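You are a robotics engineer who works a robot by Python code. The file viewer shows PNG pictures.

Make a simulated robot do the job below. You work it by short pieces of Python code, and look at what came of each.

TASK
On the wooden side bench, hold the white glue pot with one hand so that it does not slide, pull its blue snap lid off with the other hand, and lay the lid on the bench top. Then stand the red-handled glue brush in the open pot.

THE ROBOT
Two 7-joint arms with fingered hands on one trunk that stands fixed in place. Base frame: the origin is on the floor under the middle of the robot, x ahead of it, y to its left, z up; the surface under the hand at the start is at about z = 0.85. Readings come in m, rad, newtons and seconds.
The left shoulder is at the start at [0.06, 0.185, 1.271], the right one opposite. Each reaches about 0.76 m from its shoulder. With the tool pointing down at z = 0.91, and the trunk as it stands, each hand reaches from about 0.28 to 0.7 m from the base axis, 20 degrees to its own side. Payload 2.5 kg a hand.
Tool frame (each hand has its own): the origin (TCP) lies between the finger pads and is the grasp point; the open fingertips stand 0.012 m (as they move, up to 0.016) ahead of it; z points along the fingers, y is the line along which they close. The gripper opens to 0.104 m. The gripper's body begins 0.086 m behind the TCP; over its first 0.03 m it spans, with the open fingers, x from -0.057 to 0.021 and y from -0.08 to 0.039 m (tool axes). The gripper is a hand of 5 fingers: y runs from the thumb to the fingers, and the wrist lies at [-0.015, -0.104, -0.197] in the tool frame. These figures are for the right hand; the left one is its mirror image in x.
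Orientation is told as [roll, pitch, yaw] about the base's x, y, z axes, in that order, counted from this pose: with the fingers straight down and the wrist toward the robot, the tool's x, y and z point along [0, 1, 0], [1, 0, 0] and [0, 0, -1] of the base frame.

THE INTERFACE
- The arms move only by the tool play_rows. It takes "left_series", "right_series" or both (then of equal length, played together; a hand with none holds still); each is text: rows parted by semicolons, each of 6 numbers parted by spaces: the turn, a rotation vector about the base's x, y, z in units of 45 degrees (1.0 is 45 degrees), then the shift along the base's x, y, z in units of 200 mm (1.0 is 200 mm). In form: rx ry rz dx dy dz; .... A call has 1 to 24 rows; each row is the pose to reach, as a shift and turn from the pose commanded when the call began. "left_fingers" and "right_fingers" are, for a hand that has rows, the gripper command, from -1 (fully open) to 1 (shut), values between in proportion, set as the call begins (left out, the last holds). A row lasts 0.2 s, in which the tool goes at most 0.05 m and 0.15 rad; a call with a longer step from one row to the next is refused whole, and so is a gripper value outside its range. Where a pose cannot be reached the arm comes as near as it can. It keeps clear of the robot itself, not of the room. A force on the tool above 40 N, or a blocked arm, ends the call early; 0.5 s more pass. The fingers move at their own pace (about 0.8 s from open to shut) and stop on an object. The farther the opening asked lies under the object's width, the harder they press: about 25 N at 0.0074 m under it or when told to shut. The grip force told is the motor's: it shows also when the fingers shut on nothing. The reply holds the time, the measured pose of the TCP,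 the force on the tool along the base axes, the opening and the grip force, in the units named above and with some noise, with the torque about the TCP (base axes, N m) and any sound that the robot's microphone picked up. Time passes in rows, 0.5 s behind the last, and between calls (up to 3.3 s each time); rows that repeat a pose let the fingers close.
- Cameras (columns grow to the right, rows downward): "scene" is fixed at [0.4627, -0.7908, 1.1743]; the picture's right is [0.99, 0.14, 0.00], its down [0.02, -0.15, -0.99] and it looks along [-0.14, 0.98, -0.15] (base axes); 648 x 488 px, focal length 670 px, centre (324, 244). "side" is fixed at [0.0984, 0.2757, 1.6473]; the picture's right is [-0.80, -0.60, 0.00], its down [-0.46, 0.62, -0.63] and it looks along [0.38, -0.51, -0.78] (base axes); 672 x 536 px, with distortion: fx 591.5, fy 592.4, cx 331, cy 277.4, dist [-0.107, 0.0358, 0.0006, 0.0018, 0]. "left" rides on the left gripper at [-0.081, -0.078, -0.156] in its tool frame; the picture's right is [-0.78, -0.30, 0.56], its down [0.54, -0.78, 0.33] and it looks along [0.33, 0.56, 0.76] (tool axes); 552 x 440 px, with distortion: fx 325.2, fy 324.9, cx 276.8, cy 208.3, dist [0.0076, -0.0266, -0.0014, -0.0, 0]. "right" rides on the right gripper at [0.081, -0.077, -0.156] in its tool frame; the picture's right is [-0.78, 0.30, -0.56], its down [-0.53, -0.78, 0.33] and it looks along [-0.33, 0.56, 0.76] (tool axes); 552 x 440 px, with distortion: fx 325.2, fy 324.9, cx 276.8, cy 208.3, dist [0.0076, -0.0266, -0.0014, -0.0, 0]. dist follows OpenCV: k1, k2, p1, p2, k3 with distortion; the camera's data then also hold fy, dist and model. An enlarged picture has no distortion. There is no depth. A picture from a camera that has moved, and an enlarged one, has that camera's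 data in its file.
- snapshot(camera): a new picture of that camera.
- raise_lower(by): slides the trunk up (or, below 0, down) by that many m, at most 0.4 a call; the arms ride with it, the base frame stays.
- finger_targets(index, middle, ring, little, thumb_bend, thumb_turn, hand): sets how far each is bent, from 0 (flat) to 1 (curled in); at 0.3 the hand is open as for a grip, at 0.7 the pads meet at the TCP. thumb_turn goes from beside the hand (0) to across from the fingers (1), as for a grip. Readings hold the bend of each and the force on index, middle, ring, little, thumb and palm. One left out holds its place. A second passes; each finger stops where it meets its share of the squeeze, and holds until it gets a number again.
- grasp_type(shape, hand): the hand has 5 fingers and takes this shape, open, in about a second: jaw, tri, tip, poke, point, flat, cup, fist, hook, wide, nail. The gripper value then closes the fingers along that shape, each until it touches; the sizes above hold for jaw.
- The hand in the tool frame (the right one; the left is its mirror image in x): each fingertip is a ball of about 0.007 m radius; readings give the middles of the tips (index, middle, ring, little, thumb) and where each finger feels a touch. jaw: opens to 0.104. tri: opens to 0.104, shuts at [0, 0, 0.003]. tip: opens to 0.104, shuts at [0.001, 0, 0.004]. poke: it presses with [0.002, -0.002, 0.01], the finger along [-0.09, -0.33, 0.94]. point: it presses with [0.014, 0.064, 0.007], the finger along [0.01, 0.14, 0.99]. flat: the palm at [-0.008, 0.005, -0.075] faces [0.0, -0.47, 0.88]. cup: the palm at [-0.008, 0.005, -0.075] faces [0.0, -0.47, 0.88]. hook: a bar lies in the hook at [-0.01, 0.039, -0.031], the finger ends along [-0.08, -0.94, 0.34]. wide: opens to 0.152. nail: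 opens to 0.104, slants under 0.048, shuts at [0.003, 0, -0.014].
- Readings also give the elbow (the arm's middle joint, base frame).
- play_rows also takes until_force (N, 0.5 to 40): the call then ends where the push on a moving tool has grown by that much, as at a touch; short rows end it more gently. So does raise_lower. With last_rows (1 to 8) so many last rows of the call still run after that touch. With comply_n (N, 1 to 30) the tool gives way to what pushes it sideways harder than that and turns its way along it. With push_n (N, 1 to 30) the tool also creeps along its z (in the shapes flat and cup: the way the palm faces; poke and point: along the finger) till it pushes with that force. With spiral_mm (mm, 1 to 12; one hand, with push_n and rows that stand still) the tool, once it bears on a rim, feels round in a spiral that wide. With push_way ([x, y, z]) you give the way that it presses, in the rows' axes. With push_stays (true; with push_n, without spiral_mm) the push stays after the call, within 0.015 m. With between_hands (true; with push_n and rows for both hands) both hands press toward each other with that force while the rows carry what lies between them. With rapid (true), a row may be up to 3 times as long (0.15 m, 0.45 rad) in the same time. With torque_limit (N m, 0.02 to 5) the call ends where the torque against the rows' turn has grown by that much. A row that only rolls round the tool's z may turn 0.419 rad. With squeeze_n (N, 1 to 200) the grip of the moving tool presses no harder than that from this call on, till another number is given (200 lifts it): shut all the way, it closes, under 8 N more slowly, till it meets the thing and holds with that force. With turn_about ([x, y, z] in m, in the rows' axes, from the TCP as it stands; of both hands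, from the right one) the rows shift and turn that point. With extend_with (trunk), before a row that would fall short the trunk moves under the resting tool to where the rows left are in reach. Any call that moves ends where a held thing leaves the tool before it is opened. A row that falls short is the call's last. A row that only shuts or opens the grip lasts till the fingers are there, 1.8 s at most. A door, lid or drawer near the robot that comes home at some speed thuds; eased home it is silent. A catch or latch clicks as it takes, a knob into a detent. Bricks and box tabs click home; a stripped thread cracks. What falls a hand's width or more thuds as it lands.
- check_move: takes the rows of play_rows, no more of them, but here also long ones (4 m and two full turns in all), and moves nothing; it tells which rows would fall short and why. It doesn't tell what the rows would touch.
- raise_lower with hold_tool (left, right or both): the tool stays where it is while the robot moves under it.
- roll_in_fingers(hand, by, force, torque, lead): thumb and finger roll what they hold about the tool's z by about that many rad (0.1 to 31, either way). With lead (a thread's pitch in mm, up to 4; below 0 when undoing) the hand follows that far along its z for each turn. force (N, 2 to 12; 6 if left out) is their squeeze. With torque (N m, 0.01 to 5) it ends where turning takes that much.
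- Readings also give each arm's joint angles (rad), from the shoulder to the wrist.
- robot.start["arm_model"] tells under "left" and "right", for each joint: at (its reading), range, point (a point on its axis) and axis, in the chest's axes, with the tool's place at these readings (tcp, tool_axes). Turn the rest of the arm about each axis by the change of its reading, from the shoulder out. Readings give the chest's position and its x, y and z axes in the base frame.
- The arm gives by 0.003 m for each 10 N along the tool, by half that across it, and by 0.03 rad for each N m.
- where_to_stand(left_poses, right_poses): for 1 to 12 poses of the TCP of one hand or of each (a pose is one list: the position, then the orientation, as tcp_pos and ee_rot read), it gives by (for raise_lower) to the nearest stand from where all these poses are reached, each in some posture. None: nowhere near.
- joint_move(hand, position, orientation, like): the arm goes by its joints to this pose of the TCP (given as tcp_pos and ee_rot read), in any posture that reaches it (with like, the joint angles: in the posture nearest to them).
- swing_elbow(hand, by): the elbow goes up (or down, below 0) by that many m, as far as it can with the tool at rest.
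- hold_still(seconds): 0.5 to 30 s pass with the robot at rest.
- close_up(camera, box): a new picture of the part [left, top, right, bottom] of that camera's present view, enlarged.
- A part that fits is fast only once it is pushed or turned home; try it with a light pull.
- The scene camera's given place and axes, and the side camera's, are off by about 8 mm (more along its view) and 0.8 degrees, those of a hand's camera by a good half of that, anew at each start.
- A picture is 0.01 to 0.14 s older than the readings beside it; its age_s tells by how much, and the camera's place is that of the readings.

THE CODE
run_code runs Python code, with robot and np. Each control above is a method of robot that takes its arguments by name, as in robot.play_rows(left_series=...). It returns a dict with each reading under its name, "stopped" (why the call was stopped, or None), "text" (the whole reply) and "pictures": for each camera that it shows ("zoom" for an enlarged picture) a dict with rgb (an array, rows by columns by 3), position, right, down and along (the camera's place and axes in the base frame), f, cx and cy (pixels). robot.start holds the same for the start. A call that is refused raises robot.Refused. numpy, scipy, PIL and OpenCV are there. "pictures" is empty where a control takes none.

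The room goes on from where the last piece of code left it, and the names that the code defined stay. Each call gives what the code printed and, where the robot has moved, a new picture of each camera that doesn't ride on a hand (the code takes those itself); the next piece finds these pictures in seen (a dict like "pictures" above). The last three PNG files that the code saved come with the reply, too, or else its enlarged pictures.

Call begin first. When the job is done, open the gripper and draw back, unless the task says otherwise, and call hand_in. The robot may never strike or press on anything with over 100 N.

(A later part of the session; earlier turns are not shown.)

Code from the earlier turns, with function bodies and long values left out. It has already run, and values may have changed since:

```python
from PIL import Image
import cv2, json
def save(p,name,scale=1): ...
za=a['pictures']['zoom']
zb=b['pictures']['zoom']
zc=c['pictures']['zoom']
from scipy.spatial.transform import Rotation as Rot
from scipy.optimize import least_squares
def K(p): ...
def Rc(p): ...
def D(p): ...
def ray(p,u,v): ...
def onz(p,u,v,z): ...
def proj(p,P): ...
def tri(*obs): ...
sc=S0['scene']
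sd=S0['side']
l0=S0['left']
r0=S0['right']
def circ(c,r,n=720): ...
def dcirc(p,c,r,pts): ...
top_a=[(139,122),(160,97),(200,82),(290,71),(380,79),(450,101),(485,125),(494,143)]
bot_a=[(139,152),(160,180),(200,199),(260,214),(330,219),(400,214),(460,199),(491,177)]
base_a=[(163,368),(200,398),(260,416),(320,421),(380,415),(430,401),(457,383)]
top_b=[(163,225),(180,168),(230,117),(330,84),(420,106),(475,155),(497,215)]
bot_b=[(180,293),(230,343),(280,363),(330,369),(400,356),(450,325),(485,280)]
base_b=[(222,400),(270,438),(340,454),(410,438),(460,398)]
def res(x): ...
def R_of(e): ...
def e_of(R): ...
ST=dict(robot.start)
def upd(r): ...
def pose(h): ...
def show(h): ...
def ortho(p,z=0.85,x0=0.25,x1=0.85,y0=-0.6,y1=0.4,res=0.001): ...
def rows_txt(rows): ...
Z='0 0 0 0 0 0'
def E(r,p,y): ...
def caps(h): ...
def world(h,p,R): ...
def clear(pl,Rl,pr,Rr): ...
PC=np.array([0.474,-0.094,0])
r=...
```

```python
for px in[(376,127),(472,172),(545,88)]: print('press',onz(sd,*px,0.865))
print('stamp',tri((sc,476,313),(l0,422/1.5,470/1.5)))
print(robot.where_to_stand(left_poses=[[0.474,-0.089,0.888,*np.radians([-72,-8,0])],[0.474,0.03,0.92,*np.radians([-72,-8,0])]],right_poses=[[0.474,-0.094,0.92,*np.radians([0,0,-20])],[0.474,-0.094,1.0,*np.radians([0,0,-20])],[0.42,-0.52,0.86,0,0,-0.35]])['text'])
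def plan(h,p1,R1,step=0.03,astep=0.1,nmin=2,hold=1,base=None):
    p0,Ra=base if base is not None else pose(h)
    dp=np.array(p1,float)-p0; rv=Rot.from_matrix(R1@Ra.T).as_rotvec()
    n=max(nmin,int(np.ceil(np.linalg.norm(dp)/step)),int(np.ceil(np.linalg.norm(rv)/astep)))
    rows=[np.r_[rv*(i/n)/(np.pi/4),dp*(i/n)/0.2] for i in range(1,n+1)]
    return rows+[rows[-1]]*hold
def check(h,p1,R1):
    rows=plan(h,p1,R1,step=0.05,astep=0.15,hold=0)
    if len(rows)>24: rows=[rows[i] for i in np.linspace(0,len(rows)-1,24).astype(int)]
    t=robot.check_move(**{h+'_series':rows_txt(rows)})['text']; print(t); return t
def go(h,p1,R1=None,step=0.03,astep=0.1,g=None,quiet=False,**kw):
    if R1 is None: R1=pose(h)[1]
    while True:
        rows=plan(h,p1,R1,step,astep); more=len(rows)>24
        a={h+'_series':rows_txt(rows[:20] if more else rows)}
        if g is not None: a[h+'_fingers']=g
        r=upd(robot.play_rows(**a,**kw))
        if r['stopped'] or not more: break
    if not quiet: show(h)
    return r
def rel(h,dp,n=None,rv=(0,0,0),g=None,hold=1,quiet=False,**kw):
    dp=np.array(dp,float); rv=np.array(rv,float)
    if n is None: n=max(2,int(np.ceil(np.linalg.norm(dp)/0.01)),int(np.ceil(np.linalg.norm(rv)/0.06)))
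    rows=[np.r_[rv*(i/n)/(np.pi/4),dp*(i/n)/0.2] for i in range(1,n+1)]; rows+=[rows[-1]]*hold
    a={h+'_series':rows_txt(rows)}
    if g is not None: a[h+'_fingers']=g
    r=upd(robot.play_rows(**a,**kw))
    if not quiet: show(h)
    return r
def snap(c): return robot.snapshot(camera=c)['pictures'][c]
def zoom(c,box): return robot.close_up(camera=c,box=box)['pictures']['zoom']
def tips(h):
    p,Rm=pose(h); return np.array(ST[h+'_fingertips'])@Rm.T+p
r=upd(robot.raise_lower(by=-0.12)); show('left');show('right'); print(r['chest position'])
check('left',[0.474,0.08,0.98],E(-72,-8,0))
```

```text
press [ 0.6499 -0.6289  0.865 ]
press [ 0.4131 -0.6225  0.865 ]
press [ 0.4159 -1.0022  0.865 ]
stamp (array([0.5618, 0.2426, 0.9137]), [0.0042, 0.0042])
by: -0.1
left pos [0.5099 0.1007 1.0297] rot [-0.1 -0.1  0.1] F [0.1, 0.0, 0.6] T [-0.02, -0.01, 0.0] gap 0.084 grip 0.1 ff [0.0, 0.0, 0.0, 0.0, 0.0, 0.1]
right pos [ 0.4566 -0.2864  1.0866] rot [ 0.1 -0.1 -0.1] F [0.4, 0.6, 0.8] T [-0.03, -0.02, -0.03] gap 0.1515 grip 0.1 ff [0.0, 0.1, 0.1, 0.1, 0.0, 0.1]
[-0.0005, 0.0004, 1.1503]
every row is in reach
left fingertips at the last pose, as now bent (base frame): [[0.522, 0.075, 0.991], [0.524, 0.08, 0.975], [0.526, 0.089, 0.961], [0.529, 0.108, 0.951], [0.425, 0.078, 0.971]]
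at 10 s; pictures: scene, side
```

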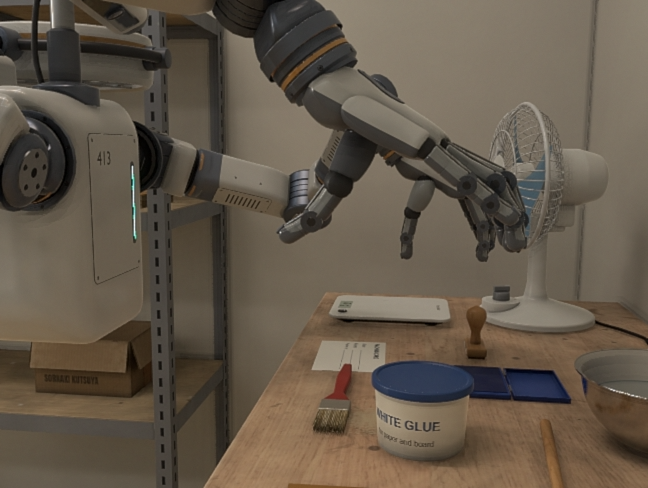

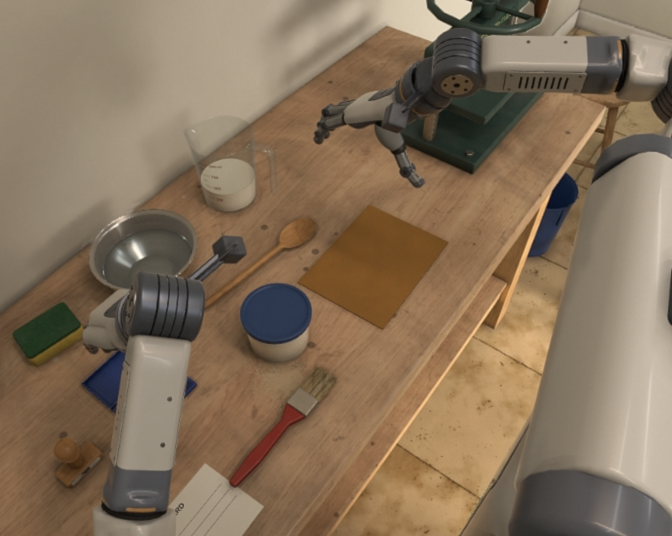

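```python
RL=E(-72,-8,0)
go('left',[0.474,0.08,0.99],RL,g=-1)
print(ST['left_joint angles'],ST['left_elbow'])
l1=snap('left'); save(l1,'l.png',1.5)
check('right',[0.474,-0.094,0.99],E(0,0,-20))
```

```text
left pos [0.475  0.0813 0.9906] rot [-72.   -8.   -0.1] F [-0.5, -0.4, -0.1] T [-0.01, -0.01, 0.03] gap 0.1518 grip 0.0 ff [0.0, 0.0, 0.1, 0.1, 0.0, 0.0]
[0.211, 0.59, -0.117, 1.89, 1.522, -0.803, 0.482] [0.1268, 0.3328, 0.9321]
right hand would fall short: row 5 (row 5: joint 1, 2 at its end (1 is at the shoulder); short by 0.006 m and 0.017 rad; another posture of the arm reaches the last pose; with extend_with the robot looks for a place from which the rows are in reach)
right fingertips at the last pose, as now bent (base frame): [[0.553, -0.117, 1.004], [0.548, -0.133, 1.003], [0.543, -0.15, 1.007], [0.53, -0.163, 1.026], [0.396, -0.066, 1.005]]
at 14 s; pictures: scene, side, l.png
```

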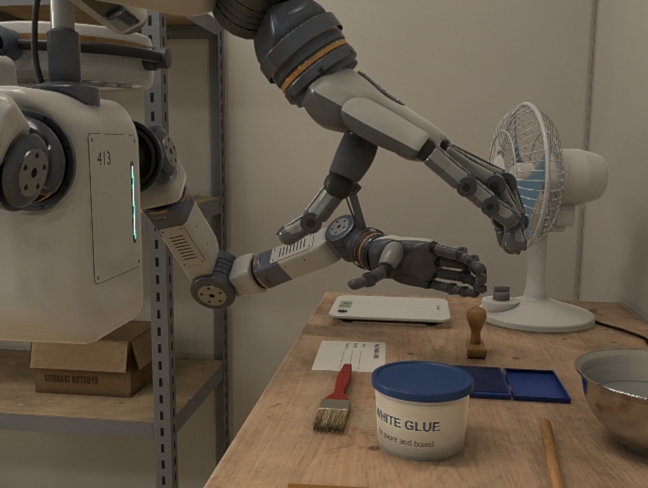

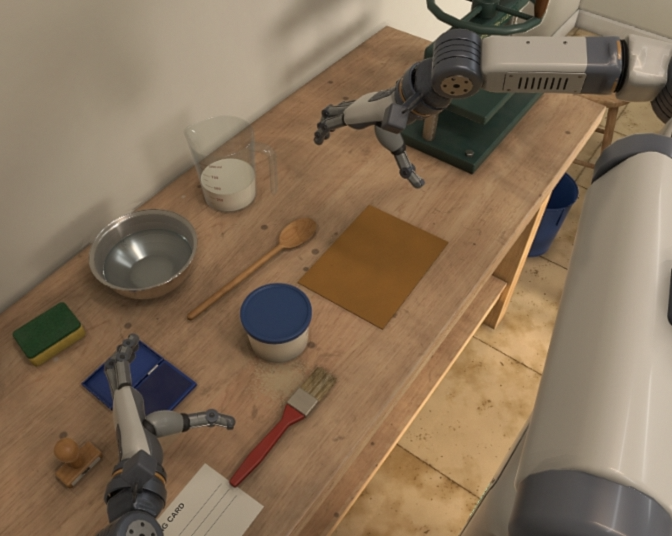

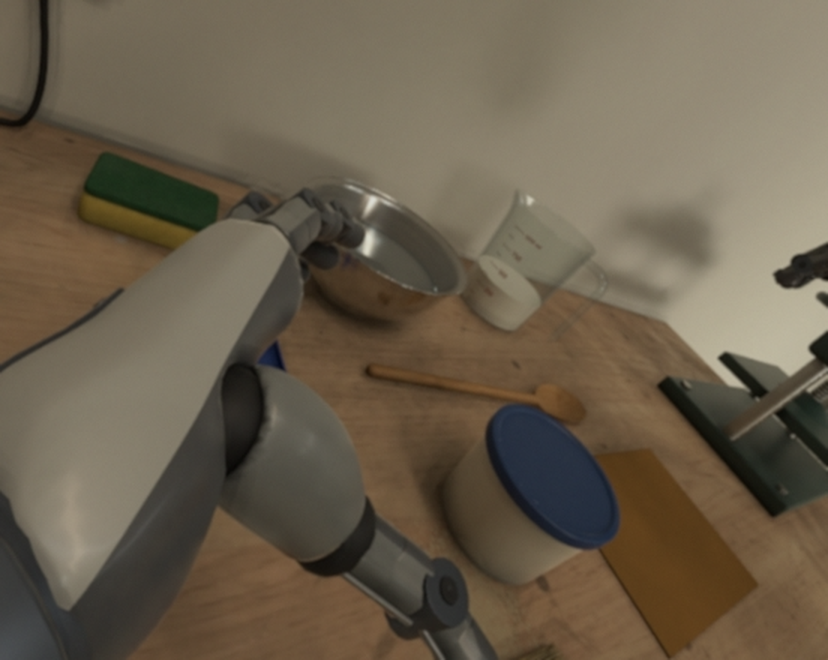

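```python
r=upd(robot.swing_elbow(hand='left',by=0.09)); print(ST['left_joint angles'],ST['left_elbow'])
print(ST['right_joint angles'],ST['right_elbow'])
r=upd(robot.swing_elbow(hand='right',by=-0.08)); print(ST['right_joint angles'],ST['right_elbow'])
check('right',[0.474,-0.094,0.99],E(0,0,-20))
check('right',[0.474,-0.094,0.92],E(0,0,-20))
check('left',[0.474,-0.089,0.888],RL)
```

```text
[0.461, 1.021, -0.667, 1.888, 2.007, -0.328, 0.307] [0.1443, 0.4113, 1.0249]
[-0.222, 2.171, 0.344, 1.902, 1.789, -0.892, 0.614] [0.1137, -0.4012, 1.3014]
[-0.684, 1.906, 1.012, 1.902, 1.536, -1.234, 0.651] [0.1333, -0.4339, 1.2237]
right hand would fall short: row 5 (row 5: joint 1, 2 at its end (1 is at the shoulder); short by 0.006 m and 0.017 rad; another posture of the arm reaches the last pose; with extend_with the robot looks for a place from which the rows are in reach)
right fingertips at the last pose, as now bent (base frame): [[0.553, -0.116, 1.004], [0.548, -0.133, 1.003], [0.543, -0.149, 1.007], [0.53, -0.162, 1.026], [0.396, -0.066, 1.005]]
right hand would fall short: row 6 (row 6: joint 1, 2 at its end (1 is at the shoulder); short by 0.027 m and 0.035 rad; another posture of the arm reaches the last pose; with extend_with the robot looks for a place from which the rows are in reach)
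right fingertips at the last pose, as now bent (base frame): [[0.553, -0.116, 0.934], [0.548, -0.133, 0.933], [0.543, -0.149, 0.937], [0.53, -0.162, 0.956], [0.396, -0.066, 0.935]]
every row is in reach
left fingertips at the last pose, as now bent (base frame): [[0.555, -0.076, 0.908], [0.557, -0.073, 0.892], [0.56, -0.064, 0.878], [0.555, -0.04, 0.866], [0.39, -0.073, 0.88]]
at 16 s; pictures: scene, side
```

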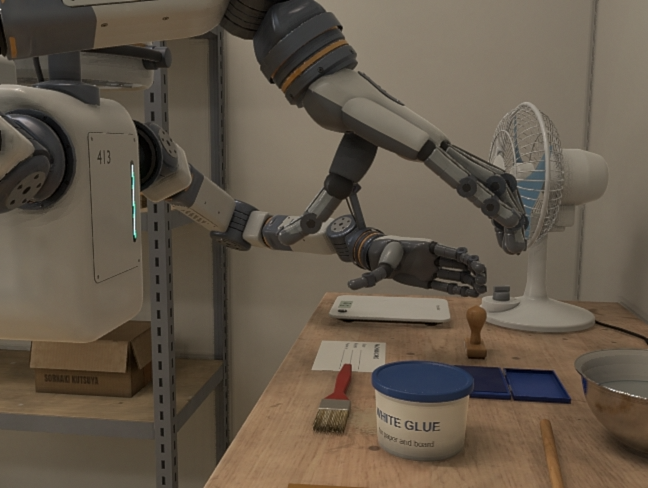

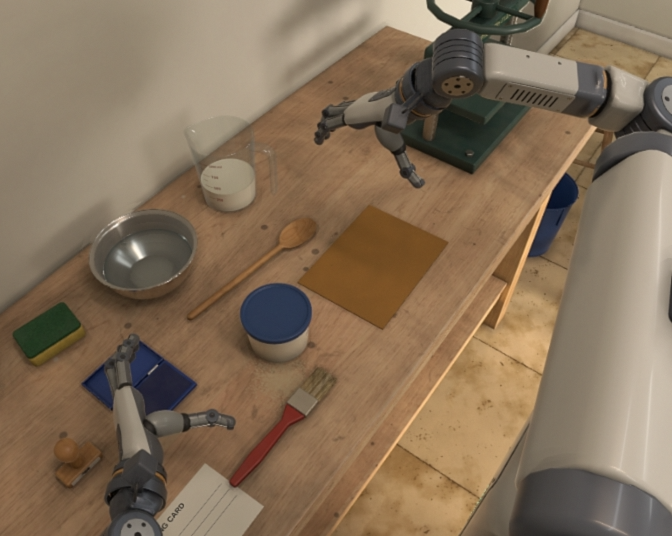

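```python
AM=robot.start['arm_model']
def fk(h,q,chest=None):
    m=AM[h]; c=np.array(ST['chest position'] if chest is None else chest,float)
    Rm=np.eye(3); t=np.zeros(3); pts=[]
    for i in range(7):
        a=np.array(m['axis'][i]); p=np.array(m['point'][i]); pts.append(Rm@p+t+c)
        Ri=Rot.from_rotvec(a/np.linalg.norm(a)*(q[i]-m['at'][i])).as_matrix()
        t=t+Rm@(p-Ri@p); Rm=Rm@Ri
    return Rm@np.array(m['tcp'])+t+c, Rm@np.array(m['tool_axes']).T, np.array(pts)
def ik(h,p,Rm,q0,chest=None,w=0.002):
    lo,hi=np.array(AM[h]['range']).T; q0=np.clip(q0,lo+1e-3,hi-1e-3)
    def f(q):
        a,b,_=fk(h,q,chest); return np.r_[a-p,0.2*Rot.from_matrix(b@Rm.T).as_rotvec(),w*(q-q0)]
    s=least_squares(f,q0,bounds=(lo,hi)); return s.x,np.linalg.norm(s.fun[:6]),np.minimum(s.x-lo,hi-s.x).min()
print(fk('right',ST['right_joint angles'])[0],pose('right')[0])
rng=np.random.default_rng(0); lo,hi=np.array(AM['right']['range']).T
for tgt in([0.474,-0.094,0.92],[0.46,-0.2,1.03]):
    out=[]
    for i in range(30):
        q,e,mg=ik('right',np.array(tgt),E(0,0,-20),rng.uniform(lo,hi))
        if e<0.001: out.append((mg,q,fk('right',q)[2][3]))
    out.sort(key=lambda o:-o[0]); print(tgt)
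    for o in out[:10]: print(round(o[0],2),o[1].round(2),o[2].round(2))
```

```text
[ 0.4575 -0.2866  1.085 ] [ 0.4573 -0.287   1.0846]
[0.474, -0.094, 0.92]
0.57 [ 1.8   0.55 -1.97  1.95 -2.14  1.38 -1.27] [ 0.3  -0.31  1.2 ]
0.52 [ 1.86  0.52 -2.04  1.95 -2.11  1.33 -1.24] [ 0.3  -0.3   1.21]
0.44 [ 1.55  0.6  -1.68  1.95 -2.27  1.56 -1.41] [ 0.29 -0.32  1.15]
0.27 [ 1.27  0.59 -1.35  1.95  0.7  -1.74  1.56] [ 0.29 -0.32  1.09]
0.24 [ 1.2   0.57 -1.27  1.95 -2.49  1.77 -1.62] [ 0.28 -0.31  1.07]
0.15 [ 1.04  0.52 -1.09  1.95  0.53 -1.86  1.39] [ 0.28 -0.3   1.04]
0.03 [ 0.44 -0.37 -0.17  1.95 -0.61 -1.8   0.25] [ 0.19 -0.08  0.93]
0.0 [ 0.43 -0.4  -0.15  1.95 -0.64 -1.78  0.22] [ 0.18 -0.08  0.94]
0.0 [ 2.27  0.17 -2.57  1.95  1.27 -0.84  2.14] [ 0.28 -0.22  1.31]
0.0 [ 2.27  0.17 -2.57  1.95  1.28 -0.84  2.14] [ 0.28 -0.22  1.31]
[0.46, -0.2, 1.03]
0.45 [ 2.12  0.96 -1.93  2.07  1.25 -1.42  1.46] [ 0.21 -0.39  1.24]
0.44 [ 2.2   0.94 -2.03  2.07  1.27 -1.37  1.48] [ 0.21 -0.39  1.25]
0.44 [ 2.21  0.93 -2.04  2.07  1.28 -1.36  1.48] [ 0.21 -0.39  1.25]
0.44 [ 1.87  0.99 -1.63  2.07  1.17 -1.56  1.41] [ 0.22 -0.4   1.2 ]
0.36 [ 1.71  0.98 -1.44  2.07  1.11 -1.64  1.37] [ 0.22 -0.4   1.18]
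0.28 [ 1.55  0.96 -1.25  2.07  1.06 -1.73  1.33] [ 0.23 -0.39  1.15]
0.2 [ 2.47  0.81 -2.37  2.07 -1.76  1.16 -1.6 ] [ 0.19 -0.37  1.3 ]
0.07 [-0.51  2.5   0.53  2.07  1.48 -0.95  1.57] [ 0.18 -0.34  1.34]
0.07 [-0.5   2.5   0.53  2.07  1.48 -0.94  1.57] [ 0.18 -0.34  1.34]
0.02 [ 2.59  0.7  -2.55  2.07  1.45 -1.01  1.56] [ 0.19 -0.35  1.33]
at 16 s; pictures: none, as the robot has not moved
```

```python
q0=np.array(ST['right_joint angles'])
pt=np.array([0.46,-0.27,1.08]); Rt=E(0,0,-10)
q1,e,mg=ik('right',pt,Rt,np.array([1.9,1.0,-1.7,2.0,1.2,-1.5,1.2])); print(q1,e,mg)
for t in np.linspace(0,1,9):
    p,Rm,P=fk('right',q0*(1-t)+q1*t); print(round(t,2),p.round(3),np.degrees(e_of(Rm)).round(0),P[3].round(2),P[5].round(2))
```

```text
[ 1.9985  1.2048 -1.6016  1.9544  1.3377 -1.4616  0.9161] 1.3439587314104454e-05 0.5455249227632755
0.0 [ 0.457 -0.287  1.085] [-0.  0. -0.] [ 0.14 -0.43  1.23] [ 0.35 -0.3   1.28]
0.12 [ 0.441 -0.338  1.088] [ 1. -1. -9.] [ 0.1  -0.44  1.22] [ 0.33 -0.34  1.28]
0.25 [ 0.425 -0.368  1.079] [  4.   0. -16.] [ 0.08 -0.45  1.2 ] [ 0.32 -0.37  1.28]
0.38 [ 0.418 -0.374  1.064] [  8.   2. -19.] [ 0.07 -0.45  1.18] [ 0.31 -0.38  1.26]
0.5 [ 0.422 -0.359  1.05 ] [ 12.   3. -19.] [ 0.08 -0.45  1.16] [ 0.32 -0.38  1.25]
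0.62 [ 0.433 -0.331  1.044] [ 13.   4. -17.] [ 0.1  -0.45  1.14] [ 0.33 -0.36  1.24]
0.75 [ 0.445 -0.3    1.048] [ 12.   4. -14.] [ 0.13 -0.45  1.15] [ 0.34 -0.33  1.24]
0.88 [ 0.454 -0.277  1.06 ] [  7.   3. -11.] [ 0.15 -0.44  1.17] [ 0.35 -0.3   1.26]
1.0 [ 0.46 -0.27  1.08] [ -0.  -0. -10.] [ 0.17 -0.43  1.2 ] [ 0.35 -0.27  1.28]
at 16 s; pictures: none, as the robot has not moved
```

```python
r=upd(robot.joint_move(hand='right',position=pt.tolist(),orientation=e_of(Rt).tolist(),like=q1.tolist())); show('right'); print(ST['right_joint angles'])
r1=snap('right')
RR=E(0,0,-20)
check('right',[0.474,-0.094,0.92],RR)
go('right',[0.474,-0.094,0.99],RR,g=-0.7); print(ST['right_joint angles'])
r2=snap('right'); save(r2,'r.png',1.5)
T2=tips('right'); print(T2)
def mark(z,P,name,col=(255,0,0),scale=1,circles=()):
    im=np.asarray(z['rgb']).astype(np.uint8).copy()
    if scale!=1: im=cv2.resize(im,None,fx=scale,fy=scale,interpolation=cv2.INTER_CUBIC)
    for q in (proj(z,P) if len(P) else []):
        if np.all(np.abs(q)<5000): cv2.circle(im,tuple(np.round((q+.5)*scale-.5).astype(int).tolist()),2,col,-1)
    for c,rr in circles:
        for q in proj(z,circ(c,rr,90)):
            if np.all(np.abs(q)<5000): cv2.circle(im,tuple(np.round((q+.5)*scale-.5).astype(int).tolist()),1,(0,255,0),-1)
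    Image.fromarray(im).save(name)
s2=zoom('scene',[320,270,520,420]); d2=zoom('side',[180,220,380,380])
mark(s2,T2,'a.png'); mark(d2,T2,'b.png')
```

```text
right pos [ 0.4608 -0.2701  1.0797] rot [  0.    0.2 -10.3] F [-0.4, 0.3, -0.2] T [0.0, 0.0, -0.01] gap 0.1516 grip 0.1 ff [0.0, 0.0, 0.0, 0.0, 0.0, 0.0]
[1.909, 1.199, -1.497, 1.951, 1.318, -1.496, 0.913]
every row is in reach
right fingertips at the last pose, as now bent (base frame): [[0.552, -0.116, 0.935], [0.548, -0.132, 0.934], [0.543, -0.149, 0.938], [0.529, -0.162, 0.957], [0.395, -0.066, 0.935]]
right pos [ 0.4744 -0.0946  0.9912] rot [ -0.2  -0.5 -19.8] F [1.3, 1.0, -0.2] T [-0.02, 0.0, 0.0] gap 0.1289 grip 0.0 ff [0.0, 0.0, 0.0, 0.0, 0.0, 0.0]
[1.751, 0.599, -1.649, 1.944, 1.068, -1.616, 1.679]
[[ 0.5426 -0.1123  0.9968]
 [ 0.5383 -0.1293  0.9963]
 [ 0.5333 -0.1456  0.9989]
 [ 0.5244 -0.1589  1.0199]
 [ 0.4075 -0.0699  0.9965]]
at 24 s; pictures: scene, side, r.png, a.png, b.png
```

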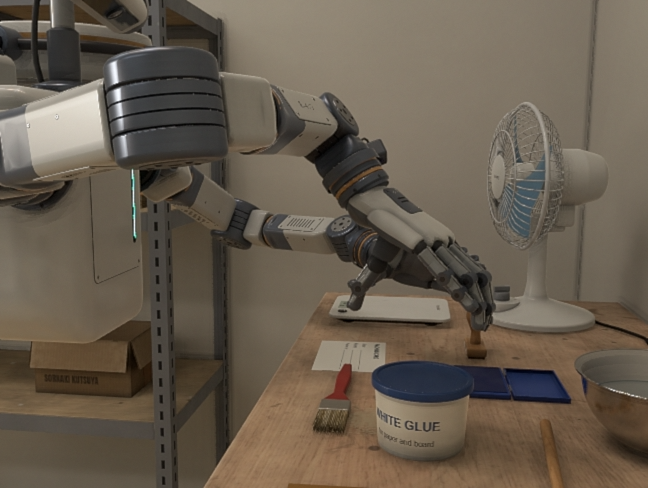

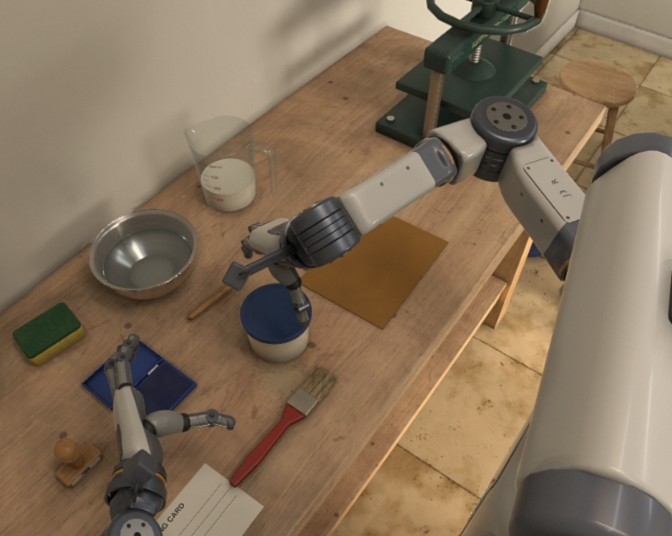

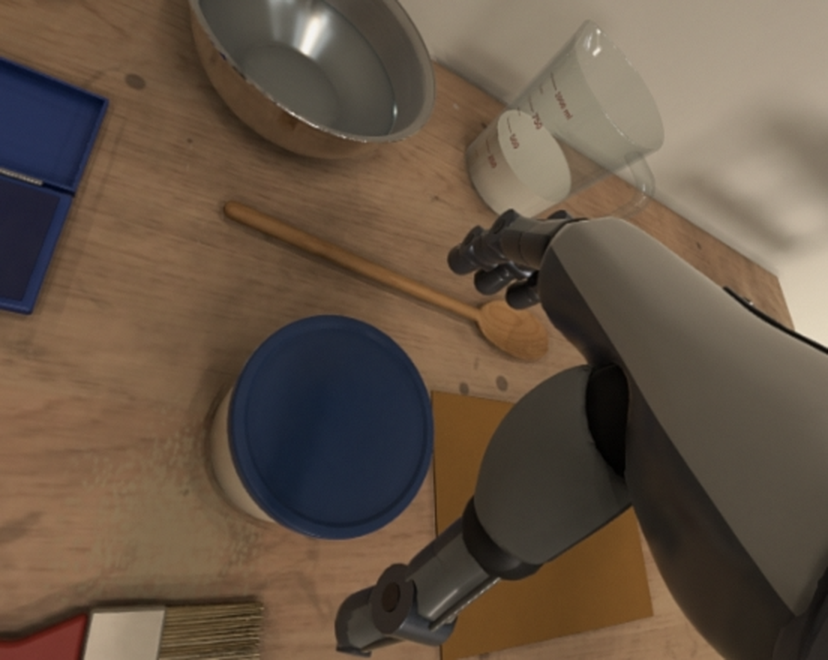

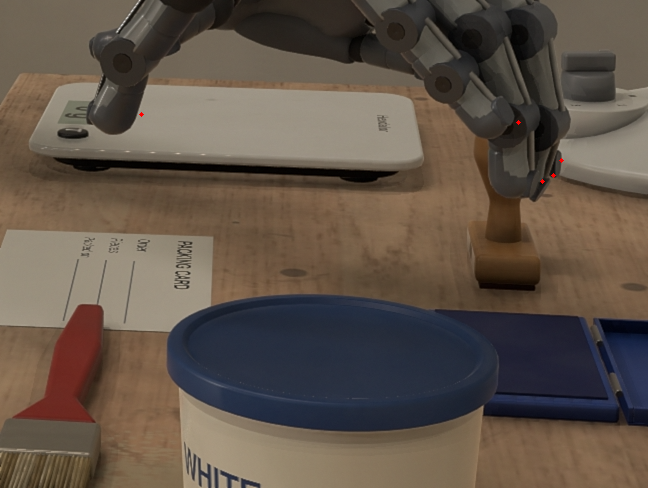

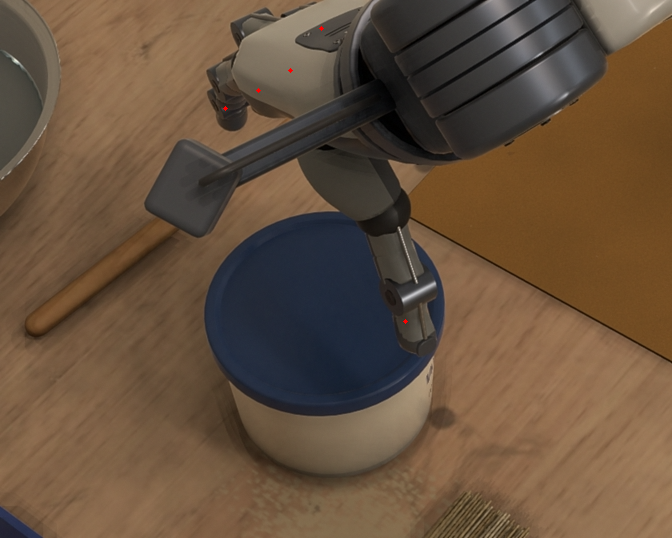

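```python
def adj(p,x):
    Rm=Rc(p); q=dict(p); Rn=Rot.from_rotvec(x[3:6]).as_matrix()@Rm
    q['position']=np.array(p['position'])+Rm.T@x[:3]; q['right'],q['down'],q['along']=Rn; return q
s_=lambda u,v:((u+.5)/1.5-.5,(v+.5)/1.5-.5)
CI={'scene':0,'side':1,'left':2,'right':3}
LM={
 'stainA':[('scene',za,(146,377)),('side',zb,(496,372)),('side',d2,(442,417)),('left',l1,s_(543,583))],
 'matA':[('side',zb,(430,81)),('right',r0,s_(163,367)),('right',r2,s_(432,391))],
 'matB':[('side',sd,(382,328)),('right',r0,s_(47,554)),('left',l1,s_(671,655))],
 'matC':[('side',sd,(448,241)),('right',r0,s_(304,637)),('right',r2,s_(653,615)),('left',l1,s_(758,584))],
 'matD':[('side',sd,(370,205)),('right',r0,s_(362,464)),('left',l1,s_(650,449))],
 'stainB':[('side',zb,(469,18)),('right',r0,s_(198,378)),('right',r2,s_(463,388))],
 'stainC':[('right',r0,s_(242,388)),('right',r2,s_(502,383))],
 'stainD':[('right',r0,s_(36,105)),('right',r2,s_(135,81)),('left',l0,s_(569,270))],
 'spoon':[('side',d2,(36,326)),('left',l0,s_(681,282)),('right',r0,s_(57,198)),('right',r2,s_(231,210)),('left',l1,s_(372,371))],
 'card':[('scene',s2,(213,236)),('side',zc,(53,404))],
}
LM['card']=[('side',zc,(53,404)),('left',l0,s_(627,582)),('scene',sc,(385,370))]
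flat=['stainA','stainB','stainC','stainD']
names=list(LM); X0=np.array([tri(*[(p,*uv) for c,p,uv in LM[n]])[0] for n in names])
lid_r2=[s_(*q) for q in[(330,315),(385,335),(420,373),(433,430),(420,482),(380,526),(330,539)]]
lid_r2b=[s_(*q) for q in[(228,430),(240,480),(275,521),(243,372)]]
lid_l1=[s_(*q) for q in[(515,405),(560,424),(598,463),(618,505),(615,535)]]
lid_l1b=[s_(*q) for q in[(487,440),(505,487),(540,525),(580,547)]]
base_l1=[s_(*q) for q in[(445,495),(455,535),(485,568),(515,583)]]
def res(x):
    C=x[:24].reshape(4,6); cx,cy,zt,zb_,rr,rb,z0=x[24:31]; X=x[31:].reshape(-1,3); o=[]
    A=lambda c,p:adj(p,C[CI[c]])
    for n,P in zip(names,X):
        for c,p,uv in LM[n]: o+=list((proj(A(c,p),P)[0]-uv)/(2.5 if p['f']>1000 else 1))
        if n in flat or n.startswith('mat') or n=='card': o.append((P[2]-z0)/0.001)
    for c,p,zz_,r_,pts in(('scene',za,zt,rr,top_a),('scene',za,zb_,rr,bot_a),('scene',za,z0,rb,base_a),('side',zb,zt,rr,top_b),('side',zb,zb_,rr,bot_b),('side',zb,z0,rb,base_b),('right',r2,zt,rr,lid_r2),('right',r2,zb_,rr,lid_r2b),('left',l1,zt,rr,lid_l1),('left',l1,zb_,rr,lid_l1b),('left',l1,z0,rb,base_l1)):
        o+=list(dcirc(A(c,p),(cx,cy,zz_),r_,pts)/(3 if p['f']>1000 else 1))
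    o+=list((proj(A('scene',s2),T2[4])[0]-(114,114))/3)+list((proj(A('side',d2),T2[4])[0]-(417,338))/3)+list((proj(A('side',d2),T2[0])[0]-(232,117))/4)
    o+=list((proj(A('right',r2),T2[4])[0]-s_(357,625))/3)+list((proj(A('right',r2),T2[0])[0]-s_(462,260))/3)
    o+=list((proj(A('scene',s2),T2[2])[0]-(514,177))/4)
    for i,k in enumerate((1,1,.55,.55)): o+=list(C[i,:3]/(0.006*k))+list(C[i,3:]/(np.radians(0.6)*k))
    return np.array(o)
x0=np.r_[np.zeros(24),.48,-.094,.925,.916,.054,.047,.85,X0.ravel()]
s=least_squares(res,x0,x_scale=0.001,loss='soft_l1',diff_step=None,max_nfev=60)
CAL=s.x[:24].reshape(4,6); print(CAL); print(s.x[24:31]); print(dict(zip(names,s.x[31:].reshape(-1,3).round(4).tolist()))); print(np.round(s.fun,1))
def cal(c,p): return adj(p,CAL[CI[c]])
```

```text
[[ 0.0077  0.0004  0.0001  0.0009 -0.0027 -0.0004]
 [-0.0039 -0.0074  0.0035  0.0029 -0.0002  0.0006]
 [ 0.0021 -0.0019 -0.0005 -0.0053 -0.0043  0.0031]
 [-0.0018 -0.0012  0.0008 -0.0032 -0.0012 -0.0003]]
[ 0.4824 -0.0956  0.9252  0.9178  0.0537  0.0461  0.8526]
{'stainA': [0.4331, -0.1161, 0.8515], 'matA': [0.5301, -0.2016, 0.8525], 'matB': [0.3598, -0.209, 0.853], 'matC': [0.3682, -0.4395, 0.8525], 'matD': [0.5378, -0.433, 0.8525], 'stainB': [0.5373, -0.2337, 0.8523], 'stainC': [0.549, -0.2758, 0.8524], 'stainD': [0.6984, 0.037, 0.8526], 'spoon': [0.625, -0.0367, 0.8544], 'card': [0.4326, 0.128, 0.8527]}
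[ 0.2 -0.3 -0.2  0.2  0.5  0.4  1.  -0.6 -1.1  0.1 -0.2 -0.3  0.1 -0.1 -0.1 -0.1  0.4  0.5  0.1  0.2 -0.4 -0.2  0.3  0.2  0.9 -0.2 -0.   0.4 -0.3  0.2 -0.3
 -0.2 -0.5 -0.2  0.  -0.2  0.6  0.3 -0.2 -0.2  0.1 -0.3 -0.5  0.9  0.3 -0.3 -0.2 -0.2  0.4  0.1 -0.2 -0.1  0.2  0.  -0.1 -0.  -0.1 -0.  -0.1  0.4 -0.2  0.1
  0.4 -0.9  0.1  0.4  0.4  0.1  0.1 -0.1 -0.4 -0.4 -0.8  0.2  0.1  0.1  0.   0.   0.5  0.4  0.1  0.4  0.1  0.1  0.3  0.2  0.2  0.3  0.7  0.4  0.3  1.3  1.2
  0.3  0.5  1.2  0.7  0.6  0.3  0.3  0.2  0.5  1.   1.4  0.2  0.2  0.5  0.4  0.1  0.8  0.6  0.4  1.3  0.2  0.3  0.   0.5  0.8  0.2  1.4  0.3  1.   0.7  0.6
  0.4  0.2  0.3  1.4  0.3  0.4  0.1  0.2  0.1  0.4  0.5  0.3  0.3  0.7  0.3  1.5  0.2 -0.3 -0.9 -1.  -1.1  0.1  0.5  0.  -1.2 -0.7  0.5 -0.9  0.   1.3  0.1
  0.   0.1 -0.3 -0.  -0.6 -1.2  0.6  0.3 -0.   0.1  0.6 -0.6 -0.2 -0.9 -0.7  0.5 -0.5 -0.4  0.2 -0.6 -0.2 -0. ]
at 24 s; pictures: none, as the robot has not moved
```

```python
PC=np.array([0.4824,-0.0956,0])
go('right',PC+[0,-0.03,1.02],RR)
go('left',PC+[0,0.09,0.93],RL,step=0.02); print(ST['left_elbow'])
go('left',PC+[0,0.006,0.897],RL,step=0.01,until_force=5); print(ST['left_elbow'],tips('left'))
s3=zoom('scene',[320,340,520,488]); d3=zoom('side',[180,250,380,420])
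mark(cal('scene',s3),tips('left'),'a.png'); mark(cal('side',d3),tips('left'),'b.png'); l3=snap('left'); mark(cal('left',l3),tips('left'),'l.png',scale=1.5,circles=[(PC+[0,0,.9252],.0537)])
```

```text
right pos [ 0.4823 -0.1255  1.0194] rot [  0.2   0.2 -19.8] F [-0.7, 0.7, 0.2] T [0.02, 0.04, -0.01] gap 0.1289 grip 0.1 ff [0.1, 0.1, 0.1, 0.1, 0.0, 0.0]
left pos [ 0.4821 -0.0043  0.93  ] rot [-72.   -8.1  -0.2] F [0.1, 0.1, -0.5] T [0.0, 0.01, 0.0] gap 0.1518 grip 0.0 ff [0.1, 0.0, 0.1, 0.0, 0.0, 0.1]
[0.1962, 0.3704, 1.0098]
left pos [ 0.4822 -0.0927  0.8945] rot [-71.9  -8.1  -0.1] F [-0.1, -0.1, 0.3] T [0.0, 0.0, 0.01] gap 0.1518 grip 0.1 ff [0.1, 0.1, 0.0, 0.0, 0.1, 0.0]
[0.1823, 0.2806, 0.9269] [[ 0.5636 -0.0806  0.9169]
 [ 0.5658 -0.0773  0.8997]
 [ 0.5676 -0.0682  0.8869]
 [ 0.5627 -0.044   0.8736]
 [ 0.3984 -0.0773  0.8881]]
at 30 s; pictures: scene, side, a.png, b.png, l.png
```

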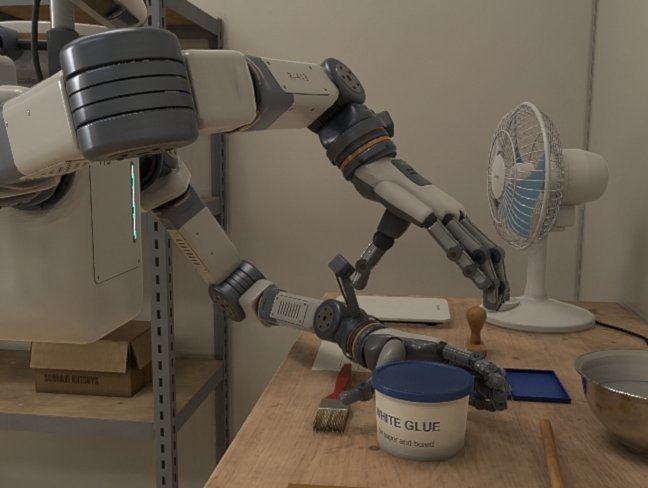

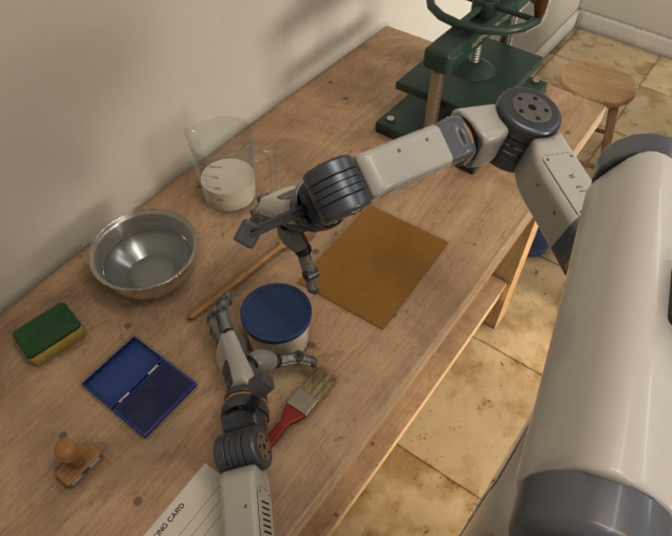

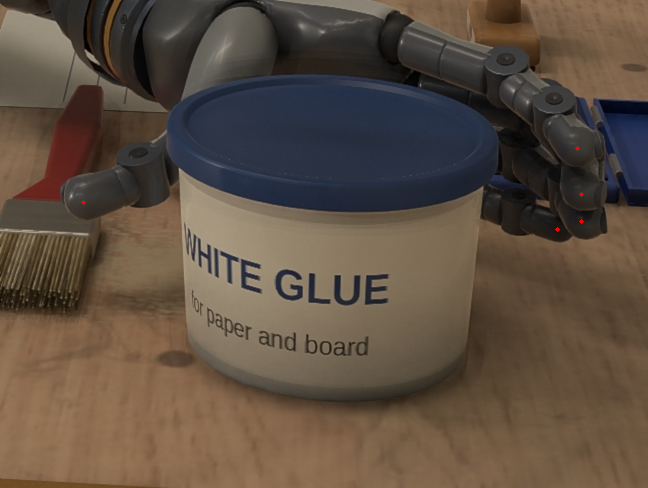

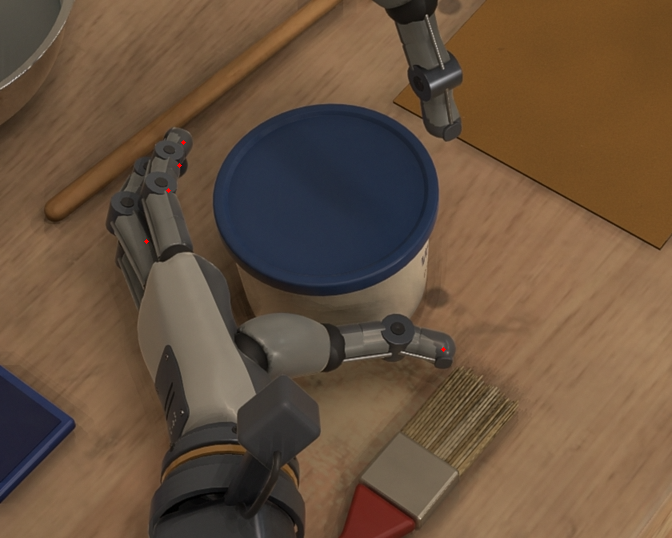

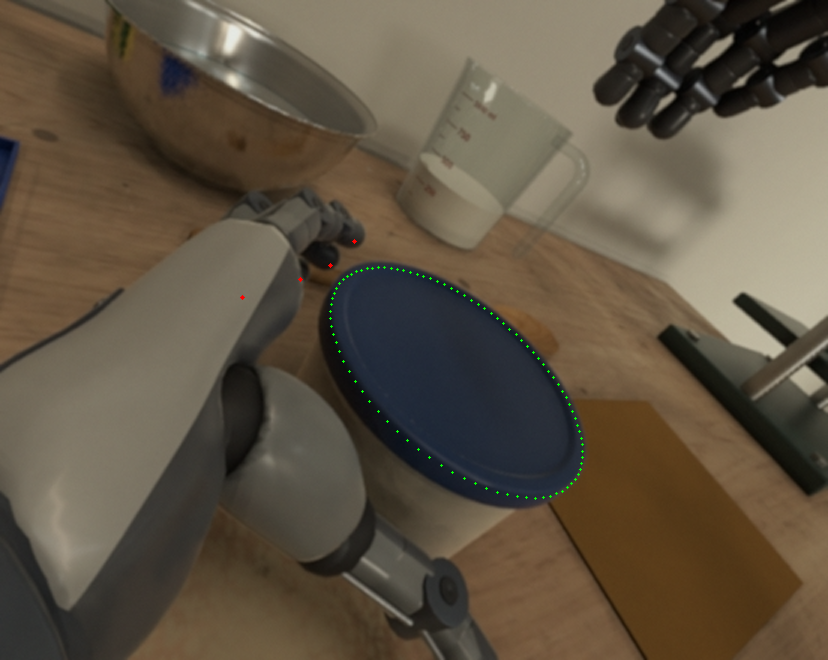

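```python
r=upd(robot.hold_still(seconds=0.5)); show('left')
go('left',PC+[0,0.004,0.890],RL,step=0.003,until_force=3)
rel('left',[0,0,0],n=3,g=-0.55); print(tips('left'),ST['left_bend'])
s3=zoom('scene',[340,340,520,475]); d3=zoom('side',[200,260,350,390])
mark(cal('scene',s3),tips('left'),'a.png'); mark(cal('side',d3),tips('left'),'b.png'); l3=snap('left'); mark(cal('left',l3),tips('left'),'l.png',scale=1.5,circles=[(PC+[0,0,.9252],.0537)])
```

```text
left pos [ 0.4822 -0.0927  0.8945] rot [-72.   -8.1  -0.1] F [-0.6, 0.4, 1.0] T [-0.05, -0.01, 0.03] gap 0.1518 grip 0.0 ff [0.0, 0.0, 0.1, 0.0, 0.1, 0.0]
left pos [ 0.4828 -0.0889  0.8894] rot [-71.9  -8.    0.5] F [-0.9, 0.2, 0.4] T [-0.03, 0.02, 0.04] gap 0.1518 grip 0.1 ff [0.0, 0.0, 0.0, 0.0, 0.0, 0.0]
left pos [ 0.4828 -0.0891  0.8898] rot [-72.   -8.    0.5] F [1.3, 0.0, 0.1] T [0.0, 0.01, 0.01] gap 0.1165 grip 0.0 ff [0.0, 0.1, 0.0, 0.0, 0.0, 0.0]
[[ 0.5472 -0.0897  0.9043]
 [ 0.5495 -0.0851  0.8892]
 [ 0.552  -0.0778  0.8753]
 [ 0.5498 -0.0532  0.8654]
 [ 0.4173 -0.0876  0.8817]] [0.26, 0.26, 0.25, 0.22, 0.13, 0.97]
at 34 s; pictures: scene, side, a.png, b.png, l.png
```

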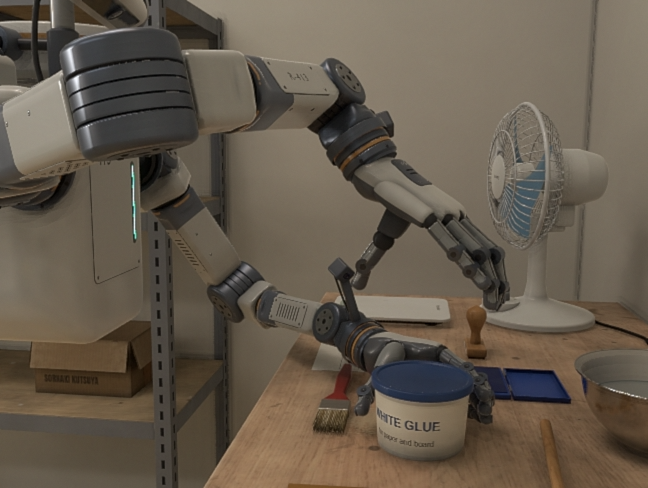

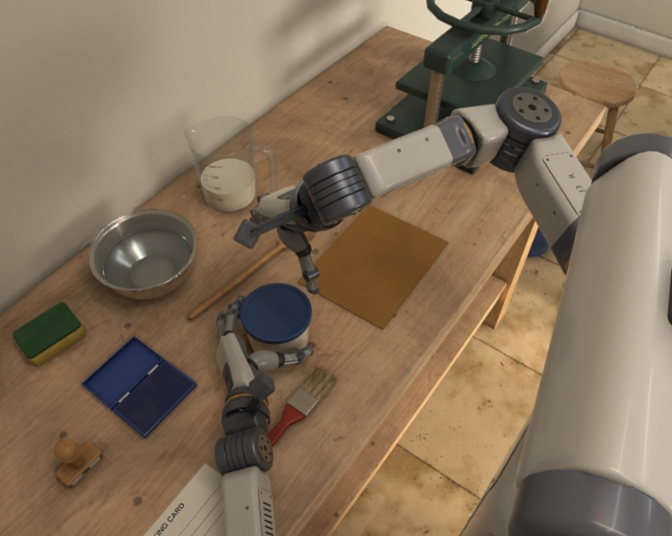

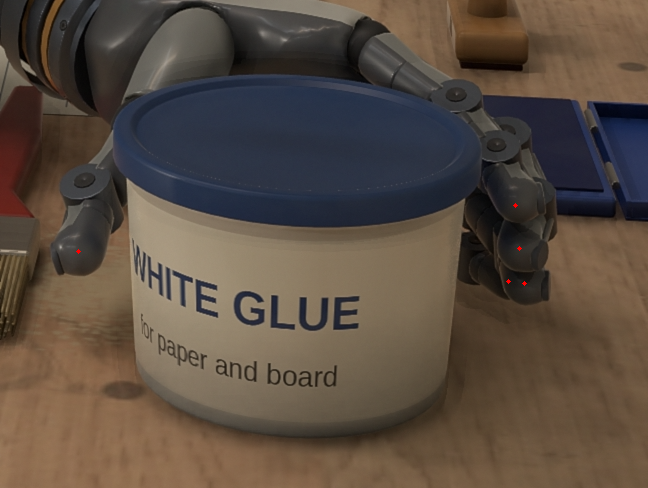

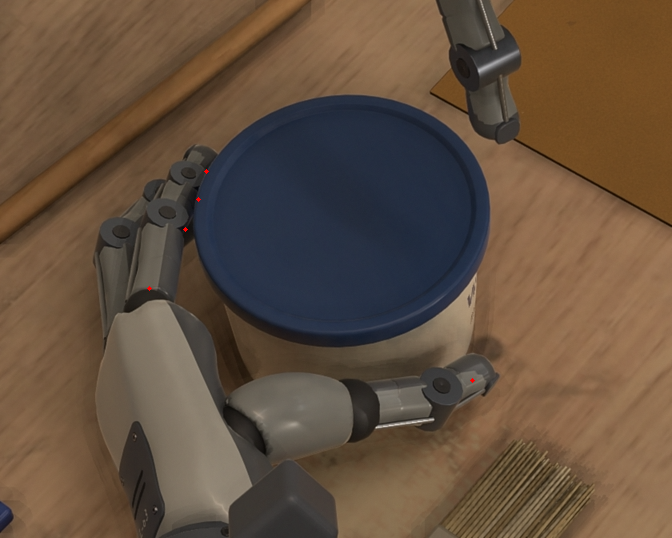

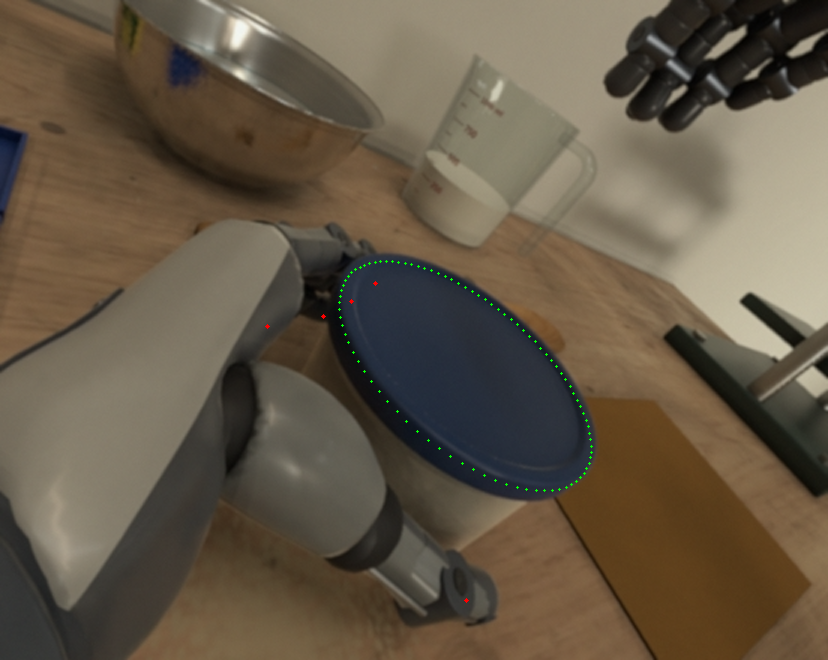

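```python
r=upd(robot.finger_targets(index=0.17,hand='left'))
rel('left',[0,-0.004,0],n=3)
r=upd(robot.finger_targets(middle=0.6,ring=0.6,thumb_bend=0.6,hand='left')); print(r['text']); print(tips('left'))
s3=zoom('scene',[340,340,520,475]); d3=zoom('side',[200,260,350,390])
mark(cal('scene',s3),tips('left'),'a.png',circles=[(PC+[0,0,.9252],.0537),(PC+[0,0,.8526],.0461)]); mark(cal('side',d3),tips('left'),'b.png',circles=[(PC+[0,0,.9252],.0537)])
```

```text
left pos [ 0.4839 -0.094   0.8906] rot [-72.   -8.    0.5] F [-0.1, 0.0, 0.0] T [0.03, -0.02, 0.0] gap 0.1282 grip 0.3 ff [0.0, 0.1, 0.0, 0.0, 0.0, 0.0]
time_s: 36.6
left_tcp_pos: [0.484, -0.0936, 0.8911]
left_ee_rot: [-1.255, -0.145, 0.009]
left_contact_force: [-0.6, 0.6, 0.7]
left_mean force: [0.09, 0.28, 0.39]
left_ft_torque: [-0.05, -0.11, 0.06]
left_finger_gap: 0.1166
left_grip_force: 15.8
left_shape: fingers
left_bend: [0.17, 0.36, 0.41, 0.22, 0.34, 0.96]
left_finger forces: [0.0, 7.1, 8.5, 0.0, 15.7, 0.1]
left_fingertips: [[-0.0079, 0.077, -0.0064], [0.0134, 0.0506, 0.0041], [0.0302, 0.045, 0.0009], [0.0441, 0.064, -0.0226], [-0.0036, -0.0541, 0.004]]
left_touch: [-, [0.0113, 0.0462, 0.0042], [0.0293, 0.0402, 0.0008], -, [-0.0037, -0.0438, -0.0183]]
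left_joint angles: [0.435, 0.393, -0.845, 1.609, 0.962, -0.227, 0.873]
left_elbow: [0.1809, 0.2728, 0.923]
right_tcp_pos: [0.4821, -0.1252, 1.0194]
right_ee_rot: [0.002, 0.003, -0.346]
right_contact_force: [0.7, -0.9, 0.1]
right_mean force: [0.11, -0.14, -0.18]
right_ft_torque: [0.01, -0.01, 0.01]
right_finger_gap: 0.1289
right_grip_force: 0.0
right_shape: wide
right_bend: [0.23, 0.23, 0.21, 0.14, 0.0, 1.0]
right_finger forces: [0.0, 0.1, 0.0, 0.1, 0.0, 0.1]
right_fingertips: [[0.0064, 0.0702, -0.005], [-0.0111, 0.0719, -0.0044], [-0.0281, 0.0727, -0.0069], [-0.0437, 0.0691, -0.0279], [0.0006, -0.0713, -0.0059]]
right_joint angles: [1.801, 0.7, -1.6, 1.927, 1.134, -1.613, 1.545]
right_elbow: [0.2745, -0.3456, 1.2023]
trunk travel left (down, up): [-0.546, 0.394]
chest position: [-0.0004, 0.001, 1.1513]
chest axes: [[1.0, 0.0, 0.0001], [0.0, 1.0, -0.0001], [-0.0001, 0.0001, 1.0]]
[[ 0.5588 -0.0893  0.9116]
 [ 0.5361 -0.0929  0.8845]
 [ 0.5326 -0.0846  0.8689]
 [ 0.5521 -0.0578  0.8658]
 [ 0.4302 -0.099   0.8854]]
at 37 s; pictures: scene, side, a.png, b.png
```

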